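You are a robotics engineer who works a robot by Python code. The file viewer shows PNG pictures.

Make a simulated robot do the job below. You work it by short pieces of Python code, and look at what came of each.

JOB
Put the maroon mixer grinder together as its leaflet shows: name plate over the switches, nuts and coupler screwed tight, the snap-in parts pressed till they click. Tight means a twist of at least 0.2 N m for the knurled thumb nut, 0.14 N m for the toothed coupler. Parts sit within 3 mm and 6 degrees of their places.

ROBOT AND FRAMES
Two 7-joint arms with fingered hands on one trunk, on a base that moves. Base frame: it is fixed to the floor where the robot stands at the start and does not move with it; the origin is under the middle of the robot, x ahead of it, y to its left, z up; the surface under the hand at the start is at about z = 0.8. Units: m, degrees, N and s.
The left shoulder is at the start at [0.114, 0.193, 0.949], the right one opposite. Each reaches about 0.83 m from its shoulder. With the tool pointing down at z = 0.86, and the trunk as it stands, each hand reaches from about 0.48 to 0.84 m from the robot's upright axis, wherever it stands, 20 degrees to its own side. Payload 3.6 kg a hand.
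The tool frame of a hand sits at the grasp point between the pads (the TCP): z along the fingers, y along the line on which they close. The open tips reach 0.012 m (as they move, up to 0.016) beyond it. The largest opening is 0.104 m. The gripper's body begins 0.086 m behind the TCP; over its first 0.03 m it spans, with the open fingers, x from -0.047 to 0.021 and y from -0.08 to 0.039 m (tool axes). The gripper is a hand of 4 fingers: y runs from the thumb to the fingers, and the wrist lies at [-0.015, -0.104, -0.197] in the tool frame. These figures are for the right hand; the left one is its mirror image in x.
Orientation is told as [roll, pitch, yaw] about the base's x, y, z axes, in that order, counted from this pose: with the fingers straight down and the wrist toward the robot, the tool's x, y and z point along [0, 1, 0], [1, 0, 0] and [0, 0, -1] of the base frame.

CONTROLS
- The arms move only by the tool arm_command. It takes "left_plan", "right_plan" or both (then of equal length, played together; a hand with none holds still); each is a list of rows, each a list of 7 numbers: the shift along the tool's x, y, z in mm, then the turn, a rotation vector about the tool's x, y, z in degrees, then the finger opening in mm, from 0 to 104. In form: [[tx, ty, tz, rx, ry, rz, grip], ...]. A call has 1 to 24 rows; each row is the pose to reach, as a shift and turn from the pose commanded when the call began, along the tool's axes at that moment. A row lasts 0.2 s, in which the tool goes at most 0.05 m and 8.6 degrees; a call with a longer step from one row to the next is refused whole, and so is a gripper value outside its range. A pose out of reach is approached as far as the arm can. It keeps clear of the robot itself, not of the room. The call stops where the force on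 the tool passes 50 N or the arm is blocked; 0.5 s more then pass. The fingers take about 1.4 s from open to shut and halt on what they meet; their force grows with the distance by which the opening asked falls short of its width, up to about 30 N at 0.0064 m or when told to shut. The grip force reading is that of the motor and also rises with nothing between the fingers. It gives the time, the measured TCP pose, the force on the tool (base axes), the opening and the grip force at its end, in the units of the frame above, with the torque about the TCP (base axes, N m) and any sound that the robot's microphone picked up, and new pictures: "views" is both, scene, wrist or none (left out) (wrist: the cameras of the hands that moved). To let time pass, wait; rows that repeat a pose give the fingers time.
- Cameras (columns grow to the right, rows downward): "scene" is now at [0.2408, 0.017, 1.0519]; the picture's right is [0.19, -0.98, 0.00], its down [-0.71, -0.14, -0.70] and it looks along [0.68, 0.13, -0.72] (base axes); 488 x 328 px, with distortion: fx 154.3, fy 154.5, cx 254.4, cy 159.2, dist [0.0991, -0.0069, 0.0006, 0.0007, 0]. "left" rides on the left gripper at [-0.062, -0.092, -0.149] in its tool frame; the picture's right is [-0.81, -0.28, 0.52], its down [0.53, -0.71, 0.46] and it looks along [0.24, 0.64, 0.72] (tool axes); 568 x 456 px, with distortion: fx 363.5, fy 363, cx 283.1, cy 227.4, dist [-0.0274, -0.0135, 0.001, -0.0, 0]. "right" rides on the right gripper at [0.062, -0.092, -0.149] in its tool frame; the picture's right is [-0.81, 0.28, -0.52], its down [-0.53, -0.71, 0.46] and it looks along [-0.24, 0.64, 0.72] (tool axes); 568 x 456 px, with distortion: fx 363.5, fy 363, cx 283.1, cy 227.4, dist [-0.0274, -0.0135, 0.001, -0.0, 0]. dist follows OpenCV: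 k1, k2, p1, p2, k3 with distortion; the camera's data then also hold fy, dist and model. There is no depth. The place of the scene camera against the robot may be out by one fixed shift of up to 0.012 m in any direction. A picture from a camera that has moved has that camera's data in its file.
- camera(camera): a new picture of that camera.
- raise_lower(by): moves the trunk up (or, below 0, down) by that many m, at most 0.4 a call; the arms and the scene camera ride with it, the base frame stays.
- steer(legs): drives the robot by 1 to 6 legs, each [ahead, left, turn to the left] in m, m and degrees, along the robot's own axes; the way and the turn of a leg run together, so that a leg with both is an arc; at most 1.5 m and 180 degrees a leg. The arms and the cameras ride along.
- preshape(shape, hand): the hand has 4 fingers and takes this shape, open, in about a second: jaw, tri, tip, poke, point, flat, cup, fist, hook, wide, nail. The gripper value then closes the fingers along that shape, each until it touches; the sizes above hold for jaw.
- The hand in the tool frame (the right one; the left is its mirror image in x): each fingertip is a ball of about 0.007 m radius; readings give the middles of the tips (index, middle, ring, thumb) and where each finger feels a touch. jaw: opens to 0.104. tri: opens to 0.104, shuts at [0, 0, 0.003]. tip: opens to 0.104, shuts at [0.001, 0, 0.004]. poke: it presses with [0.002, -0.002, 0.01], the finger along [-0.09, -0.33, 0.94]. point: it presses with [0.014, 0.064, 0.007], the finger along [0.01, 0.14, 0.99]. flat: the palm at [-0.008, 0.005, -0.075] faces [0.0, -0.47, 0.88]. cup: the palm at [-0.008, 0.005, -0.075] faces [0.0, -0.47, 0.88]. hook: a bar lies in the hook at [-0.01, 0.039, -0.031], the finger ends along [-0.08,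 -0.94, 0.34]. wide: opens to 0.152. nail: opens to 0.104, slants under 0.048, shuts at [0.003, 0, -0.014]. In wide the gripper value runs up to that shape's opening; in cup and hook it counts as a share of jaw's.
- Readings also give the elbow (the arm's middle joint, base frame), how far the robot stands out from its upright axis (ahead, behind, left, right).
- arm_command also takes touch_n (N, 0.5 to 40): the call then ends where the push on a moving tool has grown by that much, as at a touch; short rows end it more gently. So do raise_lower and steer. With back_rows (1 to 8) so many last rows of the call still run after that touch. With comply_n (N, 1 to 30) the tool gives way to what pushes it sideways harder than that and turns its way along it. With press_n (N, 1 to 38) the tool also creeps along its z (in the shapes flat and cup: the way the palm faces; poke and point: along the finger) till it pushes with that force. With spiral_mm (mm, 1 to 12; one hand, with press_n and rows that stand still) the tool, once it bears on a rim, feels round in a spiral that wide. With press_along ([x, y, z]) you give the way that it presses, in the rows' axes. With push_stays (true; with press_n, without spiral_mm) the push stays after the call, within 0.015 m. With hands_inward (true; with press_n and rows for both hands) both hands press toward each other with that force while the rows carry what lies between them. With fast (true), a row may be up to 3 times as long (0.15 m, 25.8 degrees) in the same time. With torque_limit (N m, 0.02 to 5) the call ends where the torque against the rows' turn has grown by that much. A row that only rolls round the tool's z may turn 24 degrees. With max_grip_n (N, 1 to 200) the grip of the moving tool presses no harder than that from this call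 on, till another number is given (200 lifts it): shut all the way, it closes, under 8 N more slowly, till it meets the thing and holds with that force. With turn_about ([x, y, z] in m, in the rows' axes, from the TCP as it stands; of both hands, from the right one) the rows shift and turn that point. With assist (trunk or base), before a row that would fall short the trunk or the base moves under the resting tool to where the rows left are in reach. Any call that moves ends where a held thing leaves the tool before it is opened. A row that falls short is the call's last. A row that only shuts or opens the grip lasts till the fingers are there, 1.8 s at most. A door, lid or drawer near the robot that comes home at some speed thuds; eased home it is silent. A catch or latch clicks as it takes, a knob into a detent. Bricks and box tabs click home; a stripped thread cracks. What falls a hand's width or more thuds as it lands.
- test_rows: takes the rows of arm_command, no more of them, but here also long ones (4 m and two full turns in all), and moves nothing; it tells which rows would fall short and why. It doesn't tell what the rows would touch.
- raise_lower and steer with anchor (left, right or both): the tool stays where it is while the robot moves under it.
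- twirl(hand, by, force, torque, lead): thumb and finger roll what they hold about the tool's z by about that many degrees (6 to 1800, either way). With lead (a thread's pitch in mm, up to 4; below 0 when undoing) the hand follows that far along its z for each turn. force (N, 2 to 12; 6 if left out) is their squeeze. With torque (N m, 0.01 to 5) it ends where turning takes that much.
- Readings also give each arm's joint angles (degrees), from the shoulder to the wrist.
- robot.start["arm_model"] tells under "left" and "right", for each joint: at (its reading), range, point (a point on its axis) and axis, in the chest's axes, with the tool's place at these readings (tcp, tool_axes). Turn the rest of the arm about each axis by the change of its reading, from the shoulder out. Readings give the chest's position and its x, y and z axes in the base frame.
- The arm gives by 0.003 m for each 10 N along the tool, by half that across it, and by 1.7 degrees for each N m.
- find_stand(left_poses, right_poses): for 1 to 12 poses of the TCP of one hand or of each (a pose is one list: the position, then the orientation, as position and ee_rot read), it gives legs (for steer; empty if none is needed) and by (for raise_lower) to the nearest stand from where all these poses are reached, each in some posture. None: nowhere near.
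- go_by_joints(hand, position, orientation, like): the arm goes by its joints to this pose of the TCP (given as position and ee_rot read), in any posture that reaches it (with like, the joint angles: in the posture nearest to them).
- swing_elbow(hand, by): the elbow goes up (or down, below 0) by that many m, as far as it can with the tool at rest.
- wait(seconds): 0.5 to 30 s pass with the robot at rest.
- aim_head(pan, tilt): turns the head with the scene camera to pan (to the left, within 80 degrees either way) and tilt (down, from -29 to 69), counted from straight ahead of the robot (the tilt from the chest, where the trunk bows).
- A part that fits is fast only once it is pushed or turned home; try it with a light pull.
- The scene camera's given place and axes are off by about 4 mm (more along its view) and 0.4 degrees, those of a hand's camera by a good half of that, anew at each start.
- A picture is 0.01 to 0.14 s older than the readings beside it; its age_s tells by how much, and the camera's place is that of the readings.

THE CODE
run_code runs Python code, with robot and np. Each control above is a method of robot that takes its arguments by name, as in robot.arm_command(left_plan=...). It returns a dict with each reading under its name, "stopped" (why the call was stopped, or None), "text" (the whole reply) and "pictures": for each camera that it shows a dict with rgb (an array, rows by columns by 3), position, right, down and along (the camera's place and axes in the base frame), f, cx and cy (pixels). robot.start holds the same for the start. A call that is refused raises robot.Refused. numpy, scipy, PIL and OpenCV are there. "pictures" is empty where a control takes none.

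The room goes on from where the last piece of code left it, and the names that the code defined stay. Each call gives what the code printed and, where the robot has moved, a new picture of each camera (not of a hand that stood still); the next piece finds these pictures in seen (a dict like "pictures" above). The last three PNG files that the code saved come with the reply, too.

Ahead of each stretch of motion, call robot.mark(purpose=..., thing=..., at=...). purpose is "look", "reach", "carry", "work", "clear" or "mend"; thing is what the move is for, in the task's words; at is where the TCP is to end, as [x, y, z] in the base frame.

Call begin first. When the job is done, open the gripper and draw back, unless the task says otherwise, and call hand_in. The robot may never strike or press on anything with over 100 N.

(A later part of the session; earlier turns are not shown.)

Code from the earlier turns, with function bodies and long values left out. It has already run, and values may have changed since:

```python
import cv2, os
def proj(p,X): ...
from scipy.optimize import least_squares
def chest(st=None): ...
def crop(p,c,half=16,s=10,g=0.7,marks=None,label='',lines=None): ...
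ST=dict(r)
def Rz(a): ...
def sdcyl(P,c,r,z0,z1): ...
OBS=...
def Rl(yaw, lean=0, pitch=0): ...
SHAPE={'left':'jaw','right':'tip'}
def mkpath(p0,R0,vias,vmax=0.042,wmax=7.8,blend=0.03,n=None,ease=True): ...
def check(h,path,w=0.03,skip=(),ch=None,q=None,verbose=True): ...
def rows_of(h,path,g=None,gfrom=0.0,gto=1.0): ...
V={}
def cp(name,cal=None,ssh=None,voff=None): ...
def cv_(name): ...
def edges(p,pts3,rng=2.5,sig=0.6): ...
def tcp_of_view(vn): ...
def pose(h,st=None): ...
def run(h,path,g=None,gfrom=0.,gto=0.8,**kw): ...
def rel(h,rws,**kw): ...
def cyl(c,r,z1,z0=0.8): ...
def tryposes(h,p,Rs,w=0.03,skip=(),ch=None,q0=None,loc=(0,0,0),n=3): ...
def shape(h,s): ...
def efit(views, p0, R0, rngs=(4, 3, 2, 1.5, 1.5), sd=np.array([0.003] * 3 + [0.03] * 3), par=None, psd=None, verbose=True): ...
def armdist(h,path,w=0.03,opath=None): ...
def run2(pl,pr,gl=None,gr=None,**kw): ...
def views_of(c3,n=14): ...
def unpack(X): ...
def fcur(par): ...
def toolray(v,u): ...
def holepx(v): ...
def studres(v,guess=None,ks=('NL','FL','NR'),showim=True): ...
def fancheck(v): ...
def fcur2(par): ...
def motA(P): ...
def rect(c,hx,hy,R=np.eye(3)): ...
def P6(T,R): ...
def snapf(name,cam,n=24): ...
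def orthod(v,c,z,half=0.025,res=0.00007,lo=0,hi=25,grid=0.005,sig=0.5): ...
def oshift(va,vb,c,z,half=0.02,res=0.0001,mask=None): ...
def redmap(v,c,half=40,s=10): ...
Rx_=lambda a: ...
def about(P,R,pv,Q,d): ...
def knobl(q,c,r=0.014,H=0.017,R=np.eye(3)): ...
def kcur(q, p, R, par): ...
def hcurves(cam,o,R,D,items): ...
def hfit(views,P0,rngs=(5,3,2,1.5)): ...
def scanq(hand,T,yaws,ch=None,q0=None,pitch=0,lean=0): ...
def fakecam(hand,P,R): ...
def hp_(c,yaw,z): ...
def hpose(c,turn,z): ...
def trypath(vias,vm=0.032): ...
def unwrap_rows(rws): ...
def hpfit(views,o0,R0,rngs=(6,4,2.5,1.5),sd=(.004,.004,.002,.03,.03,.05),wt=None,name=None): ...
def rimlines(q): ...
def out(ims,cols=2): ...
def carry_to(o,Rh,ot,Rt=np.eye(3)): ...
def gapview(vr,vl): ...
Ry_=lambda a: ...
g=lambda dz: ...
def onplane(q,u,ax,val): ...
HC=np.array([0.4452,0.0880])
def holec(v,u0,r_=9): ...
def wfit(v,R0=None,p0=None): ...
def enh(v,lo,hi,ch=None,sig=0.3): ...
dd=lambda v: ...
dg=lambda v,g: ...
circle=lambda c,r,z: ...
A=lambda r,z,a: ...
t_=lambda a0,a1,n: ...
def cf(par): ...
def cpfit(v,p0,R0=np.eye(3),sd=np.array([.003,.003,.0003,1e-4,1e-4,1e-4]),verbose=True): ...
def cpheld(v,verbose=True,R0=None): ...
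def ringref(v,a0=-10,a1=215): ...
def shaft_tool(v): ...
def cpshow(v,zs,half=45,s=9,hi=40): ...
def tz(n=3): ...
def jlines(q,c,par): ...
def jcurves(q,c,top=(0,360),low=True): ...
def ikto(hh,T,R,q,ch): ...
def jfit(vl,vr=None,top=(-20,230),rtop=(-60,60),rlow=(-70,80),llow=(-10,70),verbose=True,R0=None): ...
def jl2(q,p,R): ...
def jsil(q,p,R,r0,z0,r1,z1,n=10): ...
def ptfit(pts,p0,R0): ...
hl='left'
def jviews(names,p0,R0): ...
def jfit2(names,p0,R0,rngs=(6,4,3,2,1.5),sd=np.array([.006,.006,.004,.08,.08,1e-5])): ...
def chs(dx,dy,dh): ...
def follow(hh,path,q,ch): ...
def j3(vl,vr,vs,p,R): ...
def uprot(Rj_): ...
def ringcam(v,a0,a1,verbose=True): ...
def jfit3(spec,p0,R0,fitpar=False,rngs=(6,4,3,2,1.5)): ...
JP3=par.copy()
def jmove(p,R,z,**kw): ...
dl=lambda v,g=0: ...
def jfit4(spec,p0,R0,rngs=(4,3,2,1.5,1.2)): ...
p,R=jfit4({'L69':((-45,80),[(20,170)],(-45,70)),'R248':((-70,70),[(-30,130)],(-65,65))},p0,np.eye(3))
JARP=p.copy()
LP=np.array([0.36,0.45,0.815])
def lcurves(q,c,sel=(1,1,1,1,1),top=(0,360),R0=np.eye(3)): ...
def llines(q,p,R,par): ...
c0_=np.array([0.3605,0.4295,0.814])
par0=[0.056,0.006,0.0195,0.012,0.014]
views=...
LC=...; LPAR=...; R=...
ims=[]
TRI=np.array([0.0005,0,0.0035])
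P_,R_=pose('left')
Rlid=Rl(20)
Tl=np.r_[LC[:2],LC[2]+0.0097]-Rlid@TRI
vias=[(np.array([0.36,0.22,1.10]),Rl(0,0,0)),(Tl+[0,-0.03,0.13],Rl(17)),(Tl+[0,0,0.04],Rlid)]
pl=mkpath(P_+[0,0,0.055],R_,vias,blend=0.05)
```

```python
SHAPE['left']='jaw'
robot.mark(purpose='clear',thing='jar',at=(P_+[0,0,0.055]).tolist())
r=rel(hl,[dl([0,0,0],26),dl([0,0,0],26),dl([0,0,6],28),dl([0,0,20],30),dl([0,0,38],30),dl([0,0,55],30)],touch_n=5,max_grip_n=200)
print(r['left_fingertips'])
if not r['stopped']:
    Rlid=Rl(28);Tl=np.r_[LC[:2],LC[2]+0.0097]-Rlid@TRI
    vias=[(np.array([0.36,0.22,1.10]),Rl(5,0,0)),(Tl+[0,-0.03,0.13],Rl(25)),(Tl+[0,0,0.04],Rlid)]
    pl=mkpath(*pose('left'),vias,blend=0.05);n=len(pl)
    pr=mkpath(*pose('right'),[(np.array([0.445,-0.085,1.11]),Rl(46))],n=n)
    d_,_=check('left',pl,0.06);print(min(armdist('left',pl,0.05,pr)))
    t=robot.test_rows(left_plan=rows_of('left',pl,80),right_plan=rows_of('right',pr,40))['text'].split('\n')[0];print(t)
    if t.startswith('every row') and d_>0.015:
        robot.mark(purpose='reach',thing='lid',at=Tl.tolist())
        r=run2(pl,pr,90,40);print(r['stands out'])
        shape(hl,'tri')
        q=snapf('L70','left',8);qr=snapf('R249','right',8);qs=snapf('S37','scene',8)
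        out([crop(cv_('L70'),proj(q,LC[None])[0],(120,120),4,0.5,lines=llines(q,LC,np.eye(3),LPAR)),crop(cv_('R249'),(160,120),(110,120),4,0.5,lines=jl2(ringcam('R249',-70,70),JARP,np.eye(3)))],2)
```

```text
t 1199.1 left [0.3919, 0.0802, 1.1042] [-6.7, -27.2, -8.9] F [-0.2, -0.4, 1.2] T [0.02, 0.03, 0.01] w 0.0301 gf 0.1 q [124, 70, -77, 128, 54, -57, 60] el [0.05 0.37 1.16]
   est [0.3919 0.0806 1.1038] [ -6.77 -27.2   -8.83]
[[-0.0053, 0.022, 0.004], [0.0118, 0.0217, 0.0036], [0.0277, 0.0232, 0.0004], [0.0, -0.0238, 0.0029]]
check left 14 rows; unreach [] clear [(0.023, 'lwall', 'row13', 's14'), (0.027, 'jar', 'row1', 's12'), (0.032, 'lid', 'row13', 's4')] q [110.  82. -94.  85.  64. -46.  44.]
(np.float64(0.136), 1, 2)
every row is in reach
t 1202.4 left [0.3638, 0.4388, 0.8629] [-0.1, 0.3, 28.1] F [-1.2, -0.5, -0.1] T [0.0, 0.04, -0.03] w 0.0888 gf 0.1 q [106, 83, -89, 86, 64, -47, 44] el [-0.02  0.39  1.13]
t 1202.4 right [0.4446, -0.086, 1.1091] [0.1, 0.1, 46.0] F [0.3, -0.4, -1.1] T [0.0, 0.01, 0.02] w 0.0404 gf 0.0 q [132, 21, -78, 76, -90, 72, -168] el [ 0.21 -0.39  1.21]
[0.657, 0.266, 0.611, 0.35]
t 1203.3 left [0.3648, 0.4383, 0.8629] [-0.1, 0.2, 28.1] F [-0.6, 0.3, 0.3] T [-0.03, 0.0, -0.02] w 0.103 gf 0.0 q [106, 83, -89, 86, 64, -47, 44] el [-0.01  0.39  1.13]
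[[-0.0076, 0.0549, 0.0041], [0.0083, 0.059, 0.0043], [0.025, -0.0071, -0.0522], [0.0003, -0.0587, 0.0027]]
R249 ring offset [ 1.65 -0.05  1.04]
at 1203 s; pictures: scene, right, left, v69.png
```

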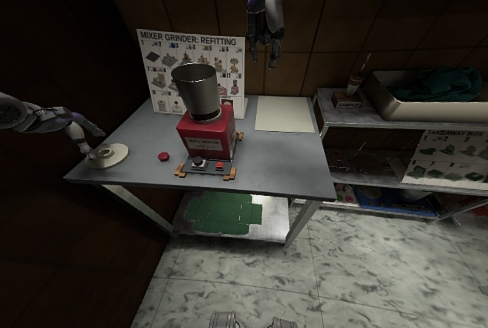

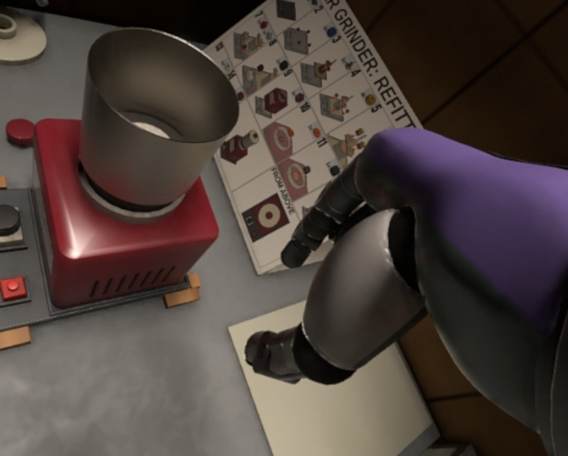

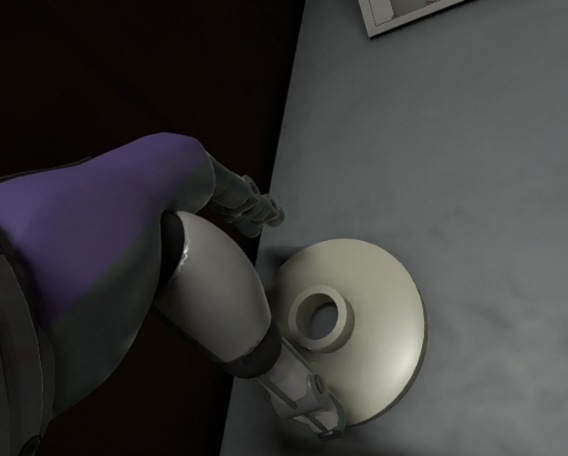

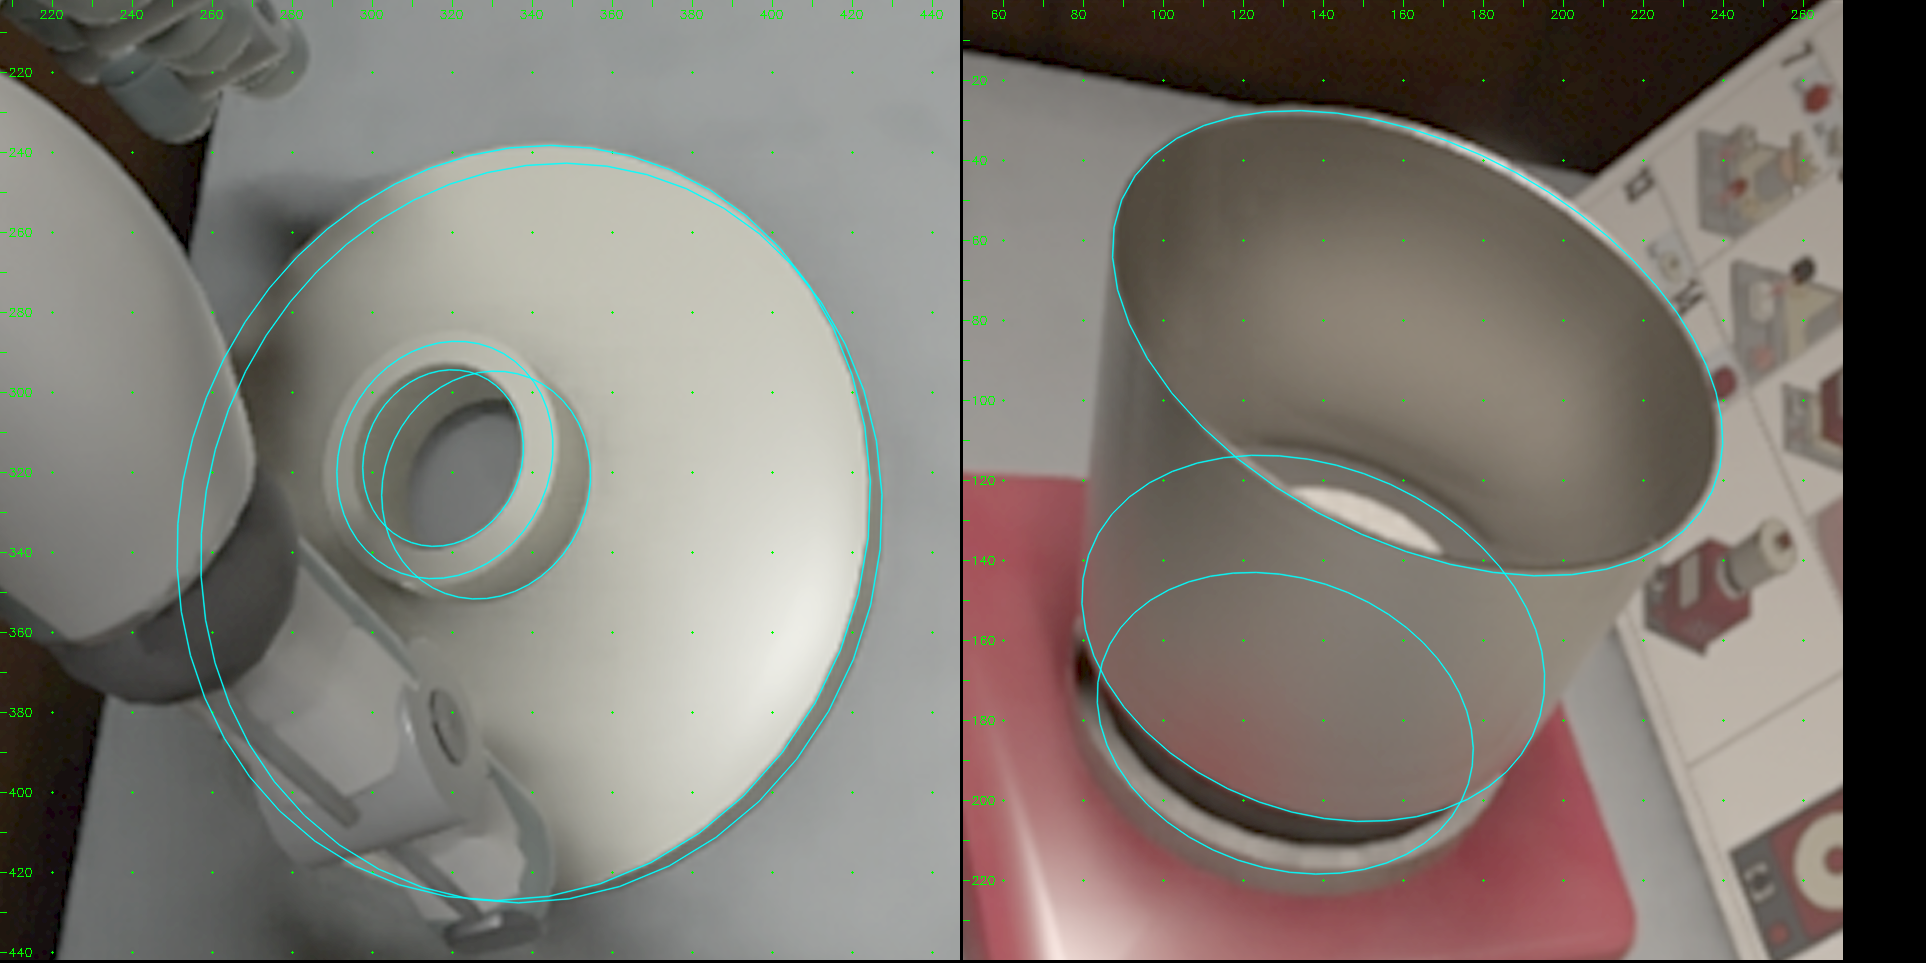

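```python
def lcurves(q,c,sel=(1,1,1,1,1,1),top=(0,360),R0=np.eye(3)):
    d=R0.T@(q['position']-c);az=np.degrees(np.arctan2(d[1],d[0]))
    def cf(par):
        rd,th,rc,hc,ri,zb=par
        cs=[A(rd,0,t_(az+top[0],az+top[1],50)),A(rd,-0.007,t_(az-30,az+50,20)),A(rc,zb,t_(az-70,az+70,16)),A(rc,hc,t_(az-70,az+70,16)),A(ri,hc,t_(0,345,24)),A(rc,hc,t_(az+110,az+250,16))]
        return [c_ for c_,s in zip(cs,sel) if s]
    return cf
def llines(q,p,R,par):
    rd,th,rc,hc,ri,zb=par
    return [proj(q,p+circle((0,0),r_,z_)@R.T) for r_,z_ in((rd,0),(rd,-th),(rc,zb),(rc,hc),(ri,hc))]
par0=[0.0577,0.0072,0.0185,0.017,0.0137,0.002]
views=[(cp(v),lcurves(cp(v),LC,*s)) for v,s in {'L70':((1,0,1,1,1,1),(-20,180)),'R240':((1,0,1,1,1,1),),'R244':((1,0,1,1,1,1),)}.items()]
LC2,R,LPAR=efit(views,LC,np.eye(3),rngs=(3,2,1.5,1.2),sd=np.array([.003,.003,.001,1e-5,1e-5,1e-5]),par=par0,psd=np.array([.002,1e-5,.002,.003,.002,.003]))
LC3,R,LPAR3=efit(views[:1],LC2,np.eye(3),rngs=(2,1.5,1.2),sd=np.array([.003,.003,.0003,1e-5,1e-5,1e-5]),par=LPAR,psd=np.array([.001,1e-5,.001,.001,.001,.001]))
P_,R_=pose('left');print('collar top in tool',(R_.T@(LC3+[0,0,LPAR3[3]]-P_)*1000).round(1))
out([crop(cv_('L70'),proj(q,LC[None])[0],(110,110),4,0.5,lines=llines(q,LC3,np.eye(3),LPAR3)),crop(cv_('R240'),(50,32),(50,40),9,0.6,lines=llines(cp('R240'),LC2,np.eye(3),LPAR))],2)
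```

```text
efit [365.19 441.53 808.62] res [-0.0, -0.02, 0.03, 0.03, 0.11, 0.1, 0.49, 0.28, 0.0, -0.39, -0.01, -0.51, -0.11, -0.09, 0.0] par [58.2   7.2  19.19 15.18 13.95  2.32]
efit [365.19 441.54 808.62] res [-0.0, -0.0, 0.0, 0.0, 0.1] par [58.19  7.2  19.19 15.18 13.95  2.33]
collar top in tool [ 1.4  2.2 38.9]
at 1203 s; pictures: v70.png
```

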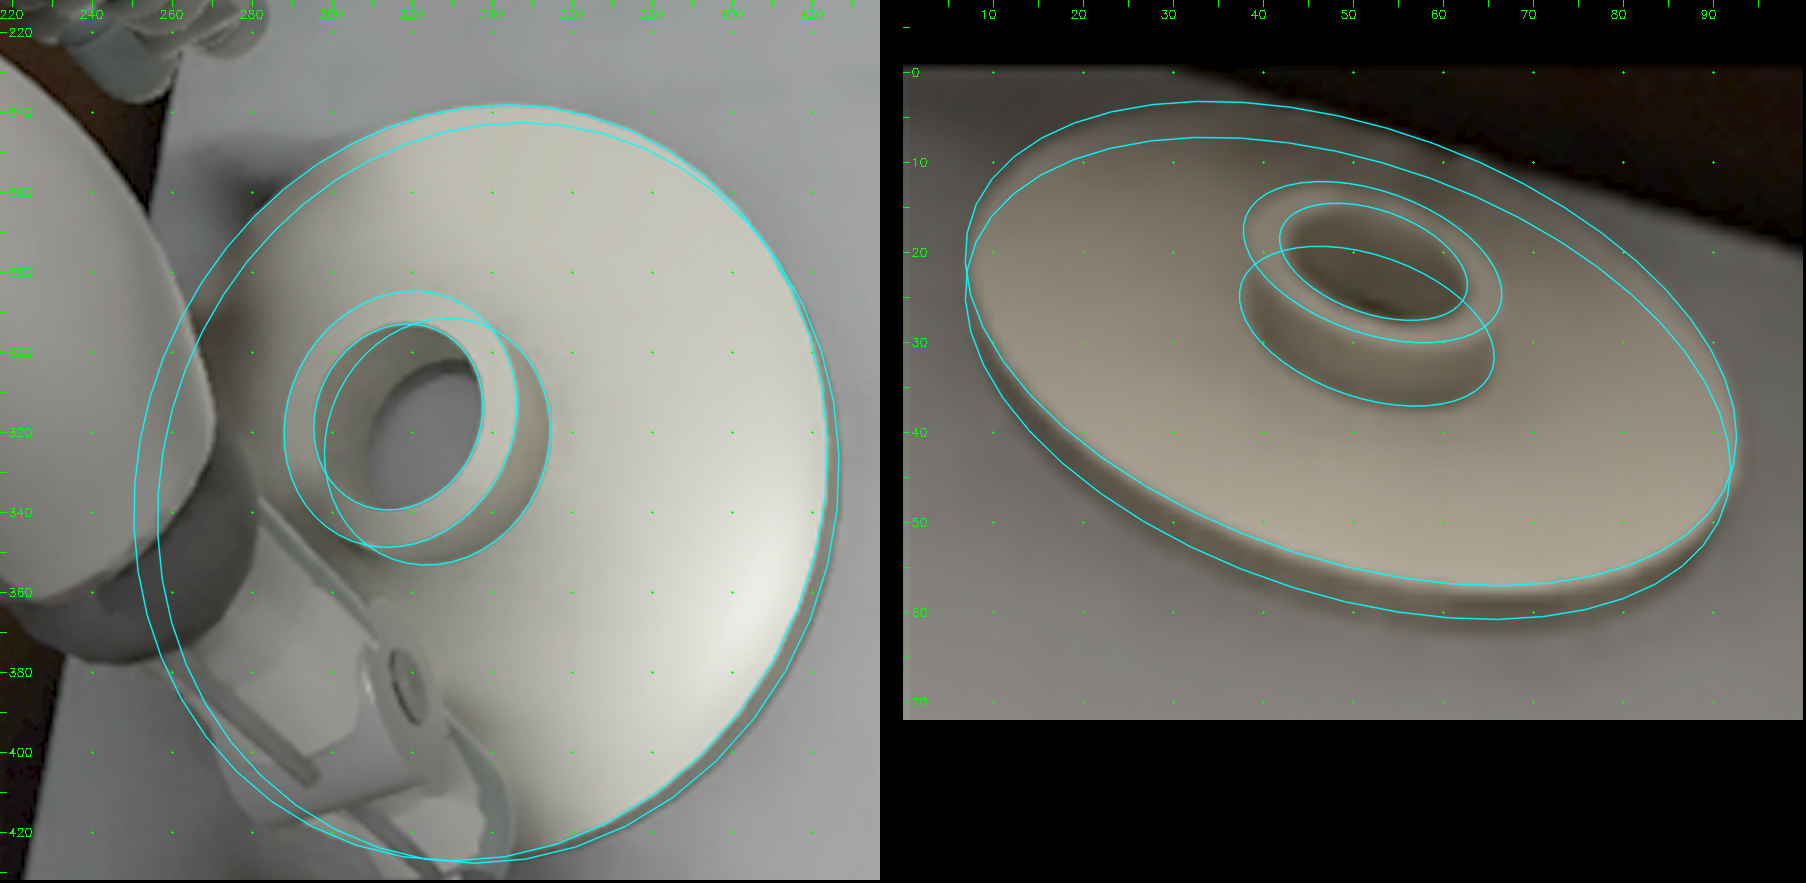

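```python
r=rel(hl,[[0.3,0.4,5,0,0,0,88],[0.6,0.8,12,0,0,0,74],[0.7,1,19,0,0,0,60],[0.7,1,25,0,0,0,52],[0.7,1,31,0,0,0,52]])
r=rel(hl,[[0,0,z,0,0,0,52] for z in (2.5,5,7,8.5,10,11.5)],touch_n=2.0)
print(r['left_fingertips'])
q=snapf('L71','left',8)
def lfit(v,p0,R0=np.eye(3),sd=np.array([.003,.003,.002,1e-5,1e-5,1e-5]),sel=(1,0,1,1,1,1),top=(-10,170),rngs=(3,2,1.5,1.2)):
    q=cp(v);p,R=efit([(q,lcurves(q,p0,sel,top)(LPAR))],p0,R0,rngs=rngs,sd=sd);P_,R_=tcp_of_view(v)
    print('collar top in tool',(R_.T@(p+R[:,2]*LPAR[3]-P_)*1000).round(1),'axis',np.degrees(R[:2,2]).round(2));return p,R
p,R=lfit('L71',LC3)
out([crop(cv_('L71'),proj(q,p[None])[0],(120,120),4,0.5,lines=llines(q,p,R,LPAR))],1)
```

```text
t 1204.8 left [0.3644, 0.4391, 0.8313] [-0.1, 0.3, 28.1] F [-0.8, 0.7, 0.4] T [0.01, 0.0, -0.01] w 0.0494 gf 0.1 q [104, 81, -94, 83, 62, -41, 47] el [-0.01  0.39  1.12]
   est [0.3645 0.44   0.8316] [-0.1   0.23 28.09]
STOP: stopped in row 5 (left hand): the force on the tool changed by as much as was asked; the commanded pose now lies on the row's line, as far along as the tool got
t 1206.4 left [0.3627, 0.4392, 0.8236] [-0.1, 0.2, 28.1] F [0.5, 0.2, 1.1] T [-0.01, -0.02, -0.02] w 0.0517 gf 0.1 q [104, 80, -94, 83, 62, -40, 48] el [-0.01  0.39  1.12]
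  >> left_touch: [-, [0.0125, 0.0319, 0.013], -, -]
   est [0.364  0.4397 0.8236] [-0.1   0.22 28.09]
[[-0.0092, 0.0333, 0.0041], [0.009, 0.0329, 0.0037], [0.0253, -0.0065, -0.055], [-0.0002, -0.0343, 0.0031]]
efit [365.39 441.05 809.62] res [-0.0, -0.0, -0.1, 0.15, 0.1] par []
collar top in tool [ 0.5  1.8 -0.5] axis [ 0. -0.]
at 1206 s; pictures: scene, left, v71.png
```

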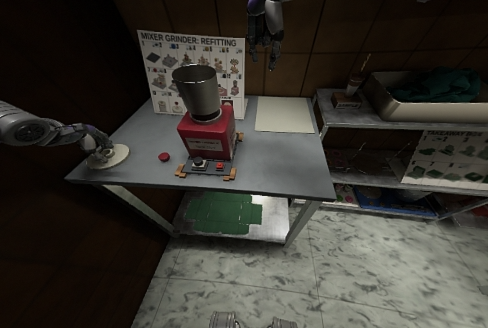

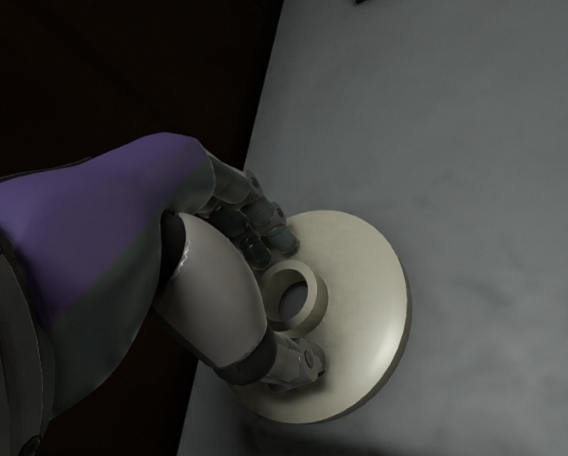

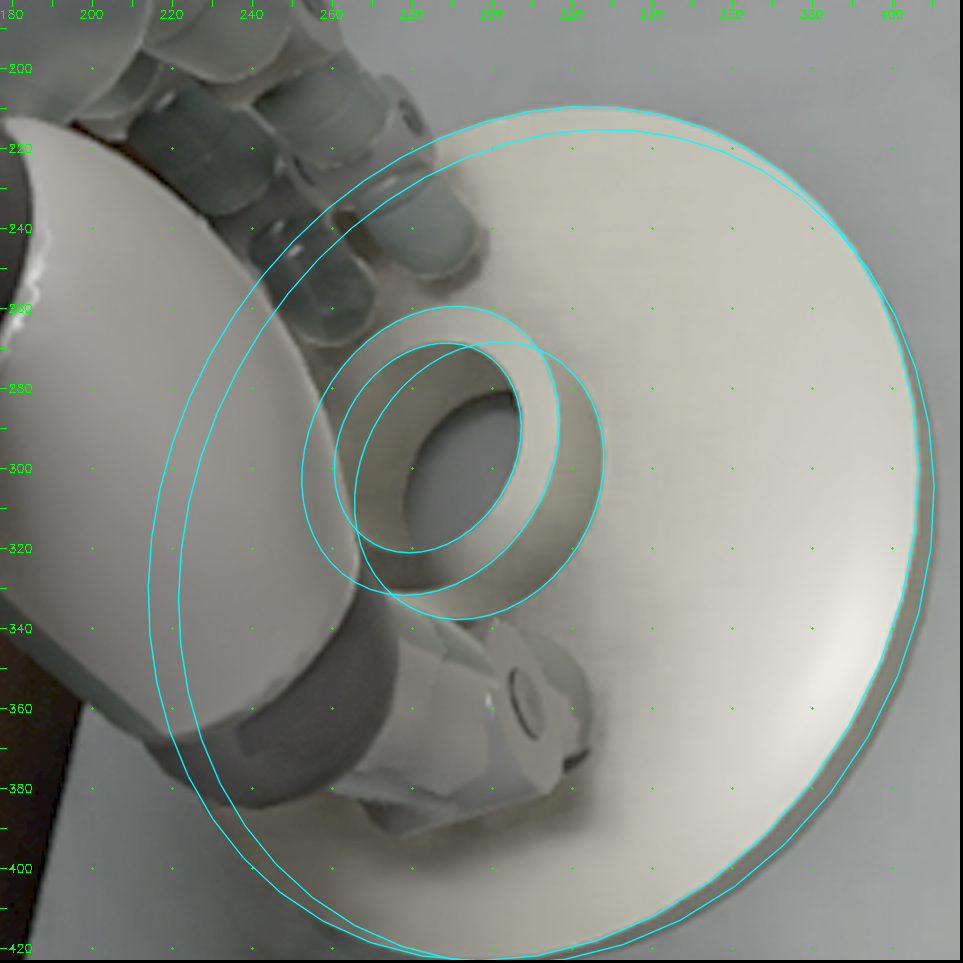

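```python
r=rel(hl,[[0,0.4,-0.4,0,0,0,46],[0,0.4,-0.4,0,0,0,0]],max_grip_n=12);print(r['left_fingertips'])
robot.mark(purpose='carry',thing='lid',at=[0.4452,0.088,1.092])
r=rel(hl,[[0,0,z,0,0,0,0] for z in (0,-3,-8,-14,-14)]);print(r['left_fingertips'],r.get('left_mean force'))
q=snapf('L72','left',8);qr=snapf('R250','right',8)
P_,R_=pose('left')
p,R=lfit('L72',p+[0,0,0.014],sd=np.array([.003,.003,.002,.05,.05,1e-5]),rngs=(5,3,2,1.5,1.2))
out([crop(cv_('L72'),proj(q,p[None])[0],(120,120),4,0.5,lines=llines(q,p,R,LPAR)),crop(cv_('R250'),(40,35),(40,40),10,0.6,lines=llines(qr,p,R,LPAR))],2)
```

```text
t 1208.0 left [0.3657, 0.4396, 0.8233] [-0.1, 0.2, 28.1] F [1.1, 0.5, -0.2] T [-0.01, -0.03, 0.02] w 0.0327 gf 12.2 q [104, 80, -94, 82, 62, -40, 47] el [-0.01  0.39  1.12]
  >> left_touch: [[-0.0063, 0.0197, 0.0036], [0.0086, 0.0184, 0.0032], -, [0.0005, -0.0154, 0.0015]]
   est [0.3646 0.4399 0.8243] [-0.12  0.19 28.1 ]
[[-0.0076, 0.0233, 0.0038], [0.0091, 0.0238, 0.0028], [0.0249, -0.0072, -0.0619], [-0.0004, -0.0199, 0.0024]]
t 1209.2 left [0.3644, 0.4403, 0.8385] [-0.1, 0.2, 28.2] F [0.2, -0.1, -1.2] T [-0.02, 0.02, 0.01] w 0.0327 gf 11.8 q [105, 81, -93, 84, 63, -42, 46] el [-0.01  0.39  1.12]
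  >> left_touch: [[-0.0062, 0.0198, 0.0037], [0.0073, 0.0192, 0.0031], -, [0.0009, -0.0165, 0.0024]]
   est [0.3646 0.44   0.8383] [-0.11  0.19 28.11]
[[-0.0076, 0.0233, 0.0038], [0.0091, 0.0238, 0.0028], [0.024, -0.0032, -0.0666], [-0.0004, -0.0199, 0.0024]] None
efit [367.92 443.02 823.35] res [0.0, 0.0, 0.0, 0.0, 0.0] par []
collar top in tool [0.6 4.4 0. ] axis [ 0.61 -0.57]
at 1209 s; pictures: scene, left, v72.png
```

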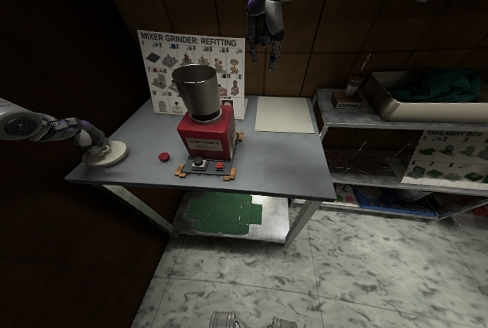

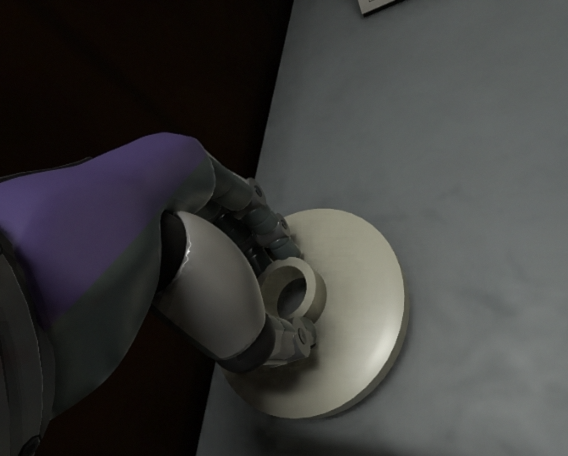

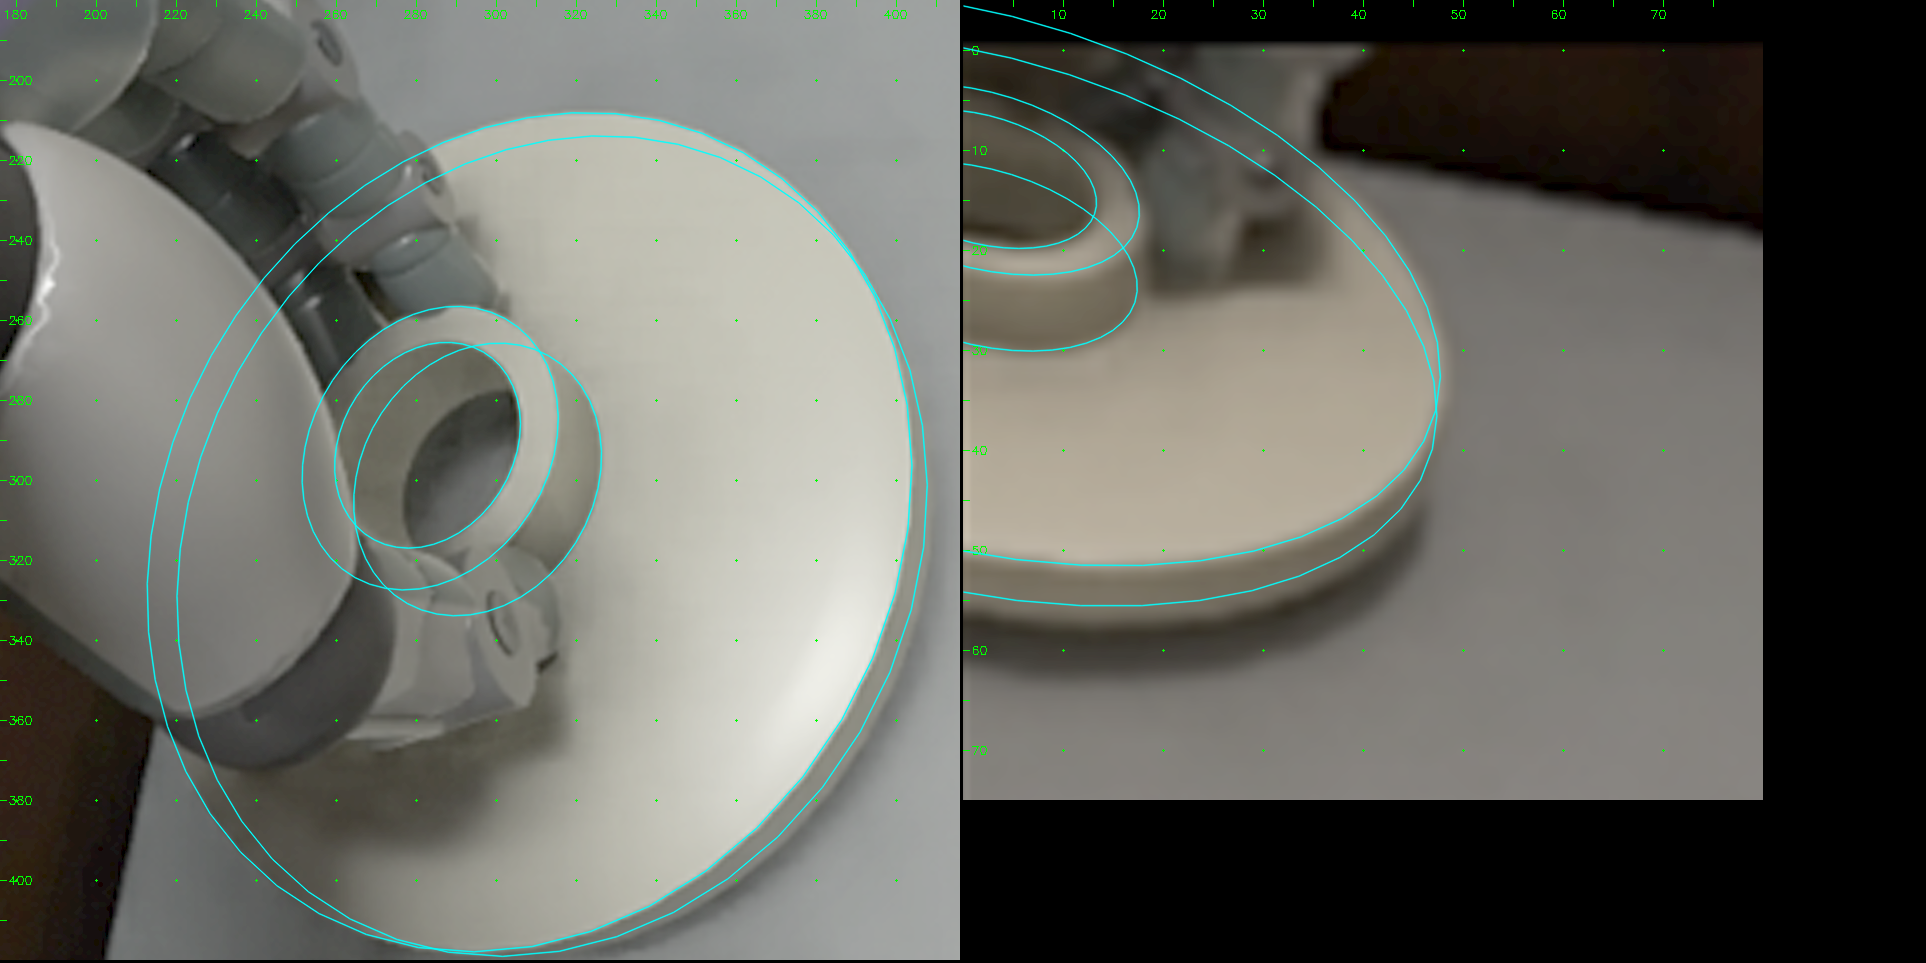

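```python
LF=R_.T@(p-P_);LR=R_.T@R;print(LF)
JT=JARP+[0,0,JP3[1]];print(JT)
Rp=Rl(-3);Tp=np.r_[JT[:2],JT[2]+0.011+0.012]-Rp@LF
vias=[(P_+[0,-0.03,0.10],Rl(24)),(np.array([0.39,0.30,1.125]),Rl(12)),(Tp+[0,0.05,0.022],Rp),(Tp,Rp)]
pl=mkpath(*pose('left'),vias,blend=0.04,vmax=0.04)
for p_,R in pl: print((p_+R@LF).round(3),end='')
d_,_=check('left',pl,0.036,('lid',));print(min(armdist('left',pl,0.036)))
t=robot.test_rows(left_plan=rows_of('left',pl,0))['text'].split('\n')[0];print(t)
if t.startswith('every row') and d_>0.015:
    r=run(hl,pl,0);print(r['left_fingertips'])
    q=snapf('L73','left',8);qr=snapf('R251','right',8);qs=snapf('S38','scene',8)
    P_,R_=pose('left');p=P_+R_@LF;R=R_@LR
    out([crop(cv_('L73'),proj(q,p[None])[0]+[15,10],(125,125),4,0.5,lines=llines(q,p,R,LPAR)+jl2(q,JARP,np.eye(3))),crop(cv_('R251'),(165,110),(105,110),4,0.5,lines=llines(qr,p,R,LPAR)+jl2(qr,JARP,np.eye(3)))],2)
```

```text
[0.0008 0.0043 0.0152]
[0.4452 0.0875 1.0751]
[0.368 0.438 0.841][0.368 0.427 0.877][0.369 0.415 0.913][0.371 0.399 0.946][0.376 0.38  0.979][0.38  0.361 1.011][0.385 0.342 1.043][0.389 0.322 1.075][0.395 0.3   1.102][0.404 0.269 1.112][0.416 0.233 1.114][0.427 0.197 1.116][0.438 0.161 1.118][0.444 0.125 1.113][0.445 0.1   1.103][0.445 0.087 1.098]check left 16 rows; unreach [] clear [(0.027, 'jar', 'row15', 's4'), (0.03, 'lwall', 'row0', 's3'), (0.041, 'table', 'row0', 's12')] q [131.  47. -76.  94.  74. -85.  43.]
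(np.float64(0.098), 11, 11)
every row is in reach
t 1212.8 left [0.4418, 0.0851, 1.1154] [0.0, -0.1, -2.8] F [-0.7, 0.0, -0.6] T [0.0, 0.0, -0.01] w 0.0326 gf 11.3 q [132, 46, -76, 94, 74, -85, 43] el [0.15 0.29 1.2 ]
  >> left_touch: [[-0.0058, 0.02, 0.0047], [0.0078, 0.0204, 0.0025], -, [0.0002, -0.0159, 0.0022]]
   est [0.4416 0.0856 1.1149] [ 0.   -0.08 -2.85]
[[-0.0076, 0.0233, 0.0038], [0.0091, 0.0238, 0.0028], [0.024, -0.0032, -0.0666], [-0.0004, -0.0199, 0.0024]]
at 1213 s; pictures: scene, left
```

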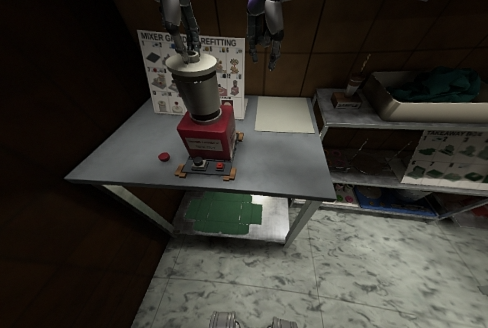

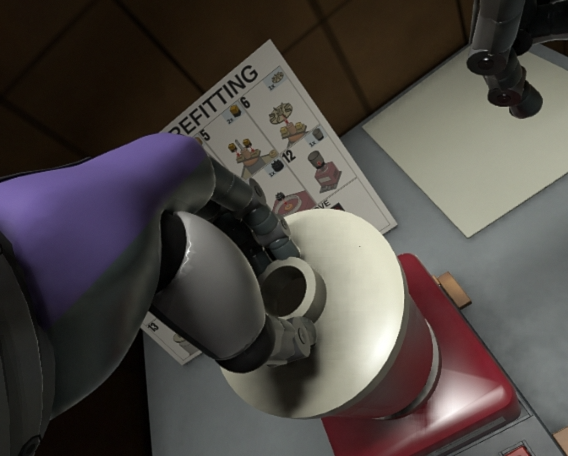

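```python
out([crop(cv_('L73'),proj(q,p[None])[0]+[15,10],(115,115),4,0.5,lines=llines(q,p,R,LPAR)+jl2(q,JARP,np.eye(3))),crop(cv_('R251'),(165,100),(100,100),4,0.5,lines=llines(qr,p,R,LPAR)+jl2(qr,JARP,np.eye(3)))],2)
out([crop(cv_('R251'),(165,90),(95,85),5,0.5),crop(cv_('S38'),(195,75),(35,35),11,0.5)],2)
```

```text
at 1213 s; pictures: v74.png, v75.png
```

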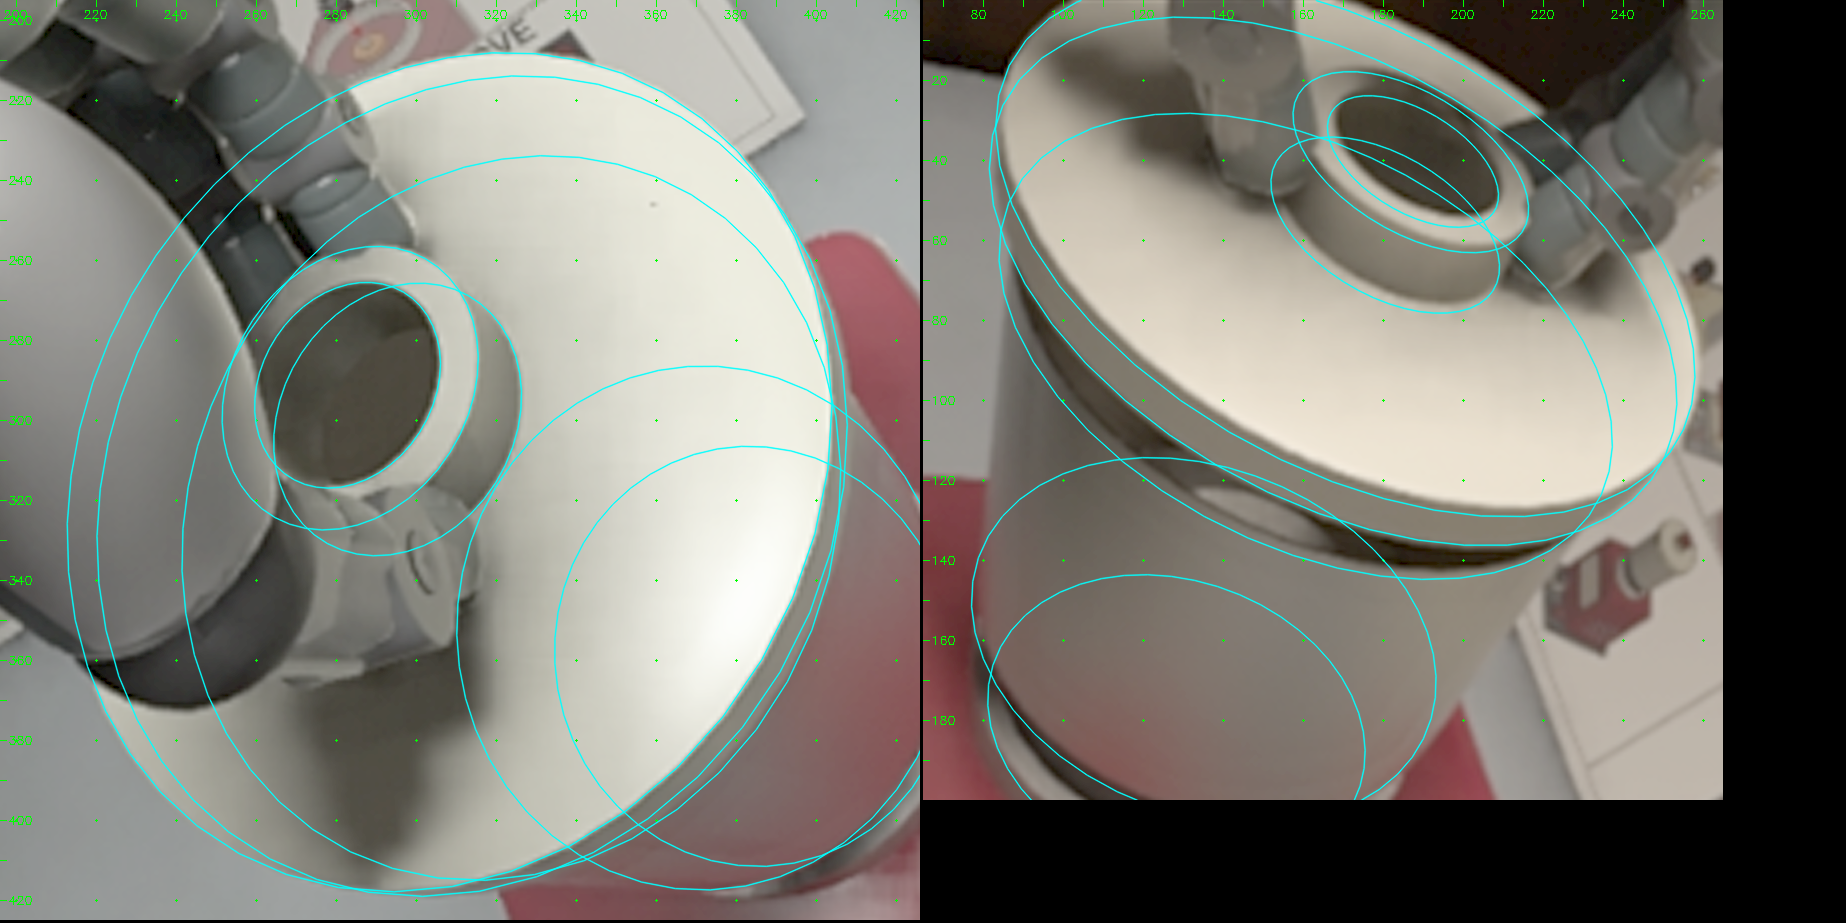

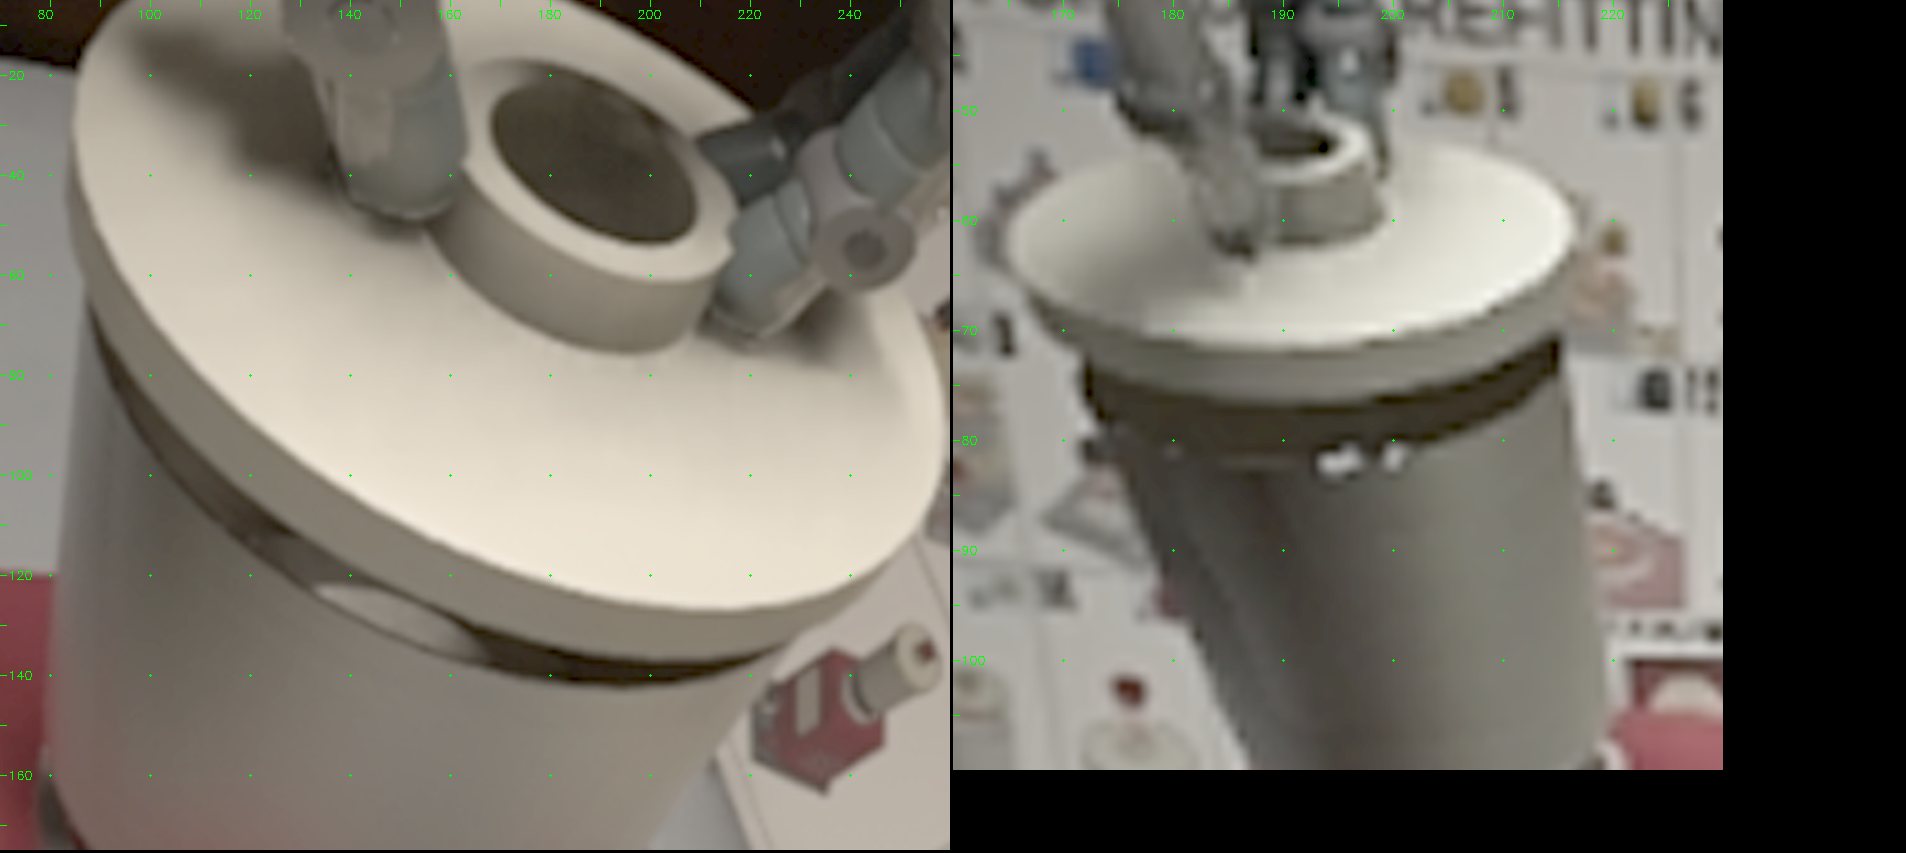

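```python
def jarcam(v,top,low,silh=(-1,1),verbose=True):
    q=dict(cp(v));d=q['position']-JARP;az=np.degrees(np.arctan2(d[1],d[0]));rt,H,rb,hb,rf=JP3
    cs=[A(rt,H,t_(az+a,az+b,40)) for a,b in top]
    if low: cs.append(A(rb,hb,t_(az+low[0],az+low[1],24)))
    p,R=efit([(q,cs)],JARP,np.eye(3),rngs=(3,2,1.5,1.2),sd=np.array([.003,.003,0.002,1e-5,1e-5,1e-5]),verbose=False)
    q['position']=q['position']-(p-JARP)
    if verbose: print(v,'jar offset',((p-JARP)*1000).round(2))
    return q
qa=jarcam('R249',[(0,360)],(-60,60));qb=jarcam('R251',[(-60,60)],(-60,60))
sa=jarcam('S37',[(0,360)],(-60,60));sb=jarcam('S38',[(-60,60)],(-60,60))
la=jarcam('L73',[],(-40,40));lb=ringcam('L73',-30,40)
# did the static cameras move?
for a,b,box in (('R249','R251',(0,180,220,330)),('S37','S38',(150,100,330,200))):
    f=lambda v:(V[v]['f32']@np.array([.3,.59,.11]))[box[1]:box[3],box[0]:box[2]].astype(np.float32)
    print(a,b,cv2.phaseCorrelate(f(a),f(b),cv2.createHanningWindow(f(a).shape[::-1],cv2.CV_32F)))
```

```text
R249 jar offset [ 0.98  0.48 -0.74]
R251 jar offset [ 1.21 -0.88  1.48]
S37 jar offset [0. 0. 0.]
S38 jar offset [-4.27 -1.44  4.32]
L73 jar offset [0. 0. 0.]
L73 ring offset [0.06 0.03 0.01]
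R249 R251 ((0.5703623477043323, 0.18108937641197542), 0.9065927435980903)
S37 S38 ((0.16923942599220254, 0.3598860079774511), 0.9127618713378907)
at 1213 s; pictures: none, as the robot has not moved
```

```python
def same(vref,v,box):
    f=lambda v:(V[v]['f32']@np.array([.3,.59,.11]))[box[1]:box[3],box[0]:box[2]].astype(np.float32)
    (dx,dy),_=cv2.phaseCorrelate(f(vref),f(v),cv2.createHanningWindow(f(v).shape[::-1],cv2.CV_32F))
    q=dict(cp(v));r_=cp(vref)
    for k in('position','right','down','along'): q[k]=r_[k]
    q['cx']=q['cx']+dx;q['cy']=q['cy']+dy;return q
def jointfit(items,x0,sd,rngs=(4,3,2,1.5,1.2)):
    # items: (camera, function x -> list of 3-D curves as seen by that camera)
    x=np.array(x0,float);x0=x.copy()
    for rng in rngs:
        D=[]
        for q,fn in items:
            d_=[]
            for C in fn(x):
                u,nn,d,g=edges(q,C,rng);ok=(u[:,0]>3)&(u[:,0]<q['rgb'].shape[1]-3)&(u[:,1]>3)&(u[:,1]<q['rgb'].shape[0]-3)
                d_.append((u+nn*d[:,None],nn,np.minimum(g/0.35,1)*ok))
            D.append(d_)
        def f(y,det=False):
            xx=x+(y-1)*sd;e=[((proj(q,C)-t)*nn).sum(1)*w/0.4 for (q,fn),d_ in zip(items,D) for C,(t,nn,w) in zip(fn(xx),d_)]
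            return e if det else np.concatenate(e+[(xx-x0)/sd])
        s=least_squares(f,np.ones(len(x)),loss='soft_l1',f_scale=0.7,max_nfev=30,diff_step=1e-3);e=f(s.x,True);x=x+(s.x-1)*sd
    print('res',[round(float(np.median(np.abs(a))*0.4),2) for a in e]);return x
azof=lambda q:np.degrees(np.arctan2(*(q['position']-JARP)[1::-1]))
Rxy=lambda a:cv2.Rodrigues(np.array([-a[1],a[0],0.]))[0]
def lidset(x,az,top,skirt,collar,o):
    p=x[:3]+o;R=Rxy(x[3:5]);rd,th,rc,hc,ri,zb=x[5:11]
    cs=[A(rd,0,t_(az+a,az+b,30)) for a,b in top]
    if skirt: cs.append(A(rd,-th,t_(az+skirt[0],az+skirt[1],30)))
    if collar: cs+=[A(ri,hc,t_(0,345,24)),A(rc,zb,t_(az+collar[0],az+collar[1],12))]
    return [p+C@R.T for C in cs]
def jarset(az,top,low,o):
    rt,H,rb,hb,rf=JP3
    return [JARP+o+A(rt,H,t_(az+a,az+b,40)) for a,b in top]+([JARP+o+A(rb,hb,t_(az+low[0],az+low[1],24))] if low else [])
def lidfit(vl,vr,vs,p0,par,rimarc=True,psd=0.001):
    qa,qb=cp('R249'),same('R249',vr,(0,180,220,330));sa,sb=cp('S37'),same('S37',vs,(150,100,330,200));ql=cp(vl)
    ar,as_,al=azof(qa),azof(sa),azof(ql)
    items=[(qa,lambda x:jarset(ar,[(0,355)],(-60,60),x[11:14])),(qb,lambda x:lidset(x,ar,[(-110,130)],(-60,60),(-40,40),x[11:14])),
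           (sa,lambda x:jarset(as_,[(0,355)],(-60,60),x[14:17])),(sb,lambda x:lidset(x,as_,[(-130,130)],(-50,50),None,x[14:17])),
           (ql,lambda x:lidset(x,al,[(-60,170)],None,(-10,60),x[17:20])+jarset(al,[],(-35,35),x[17:20])+[np.r_[HC,0.963]+x[17:20]+A(0.0491,0,t_(al-25,al+35,20))])]
    x0=np.r_[p0,0,0,par,0.001,0,0,-0.002,0,0.002,0,0,0];sd=np.r_[[.003]*3,.02,.02,[psd]*6,[.002]*3,[.005]*3,[.002]*3]
    x=jointfit(items,x0,sd)
    print('lid - rim',((x[:3]-JT)*1000).round(2),'tilt',np.degrees(x[3:5]).round(2),'par',(x[5:11]*1000).round(1),'offs',(x[11:]*1000).round(1))
    ims=[]
    for k,hh,s in ((1,(95,90),3),(3,(36,34),8),(4,(125,115),3)):
        q,fn=items[k];L=[proj(q,C) for C in fn(x)]+([proj(q,C) for C in items[k-1][1](x)] if k<4 else [])
        v={1:vr,3:vs,4:vl}[k];ims.append(crop(cv_(v),proj(q,x[None,:3]-[0,0,0.015])[0],hh,s,0.5,lines=L))
    out(ims,3);return x
x=lidfit('L73','R251','S38',p,[0.058,0.0095,0.0187,0.015,0.0137,0.0023])
```

```text
res [0.18, 0.14, 0.1, 0.2, 0.2, 0.01, 0.19, 0.1, 0.1, 0.1, 0.12, 0.18, 0.0, 0.28, 0.2]
lid - rim [-0.35 -2.32 24.52] tilt [-0.24 -1.08] par [57.4 10.1 18.8 15.1 13.5  2.2] offs [ 0.4 -0.1  2.3  2.3  1.9 -1.  -0.2 -0.   2. ]
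at 1213 s; pictures: none, as the robot has not moved
```

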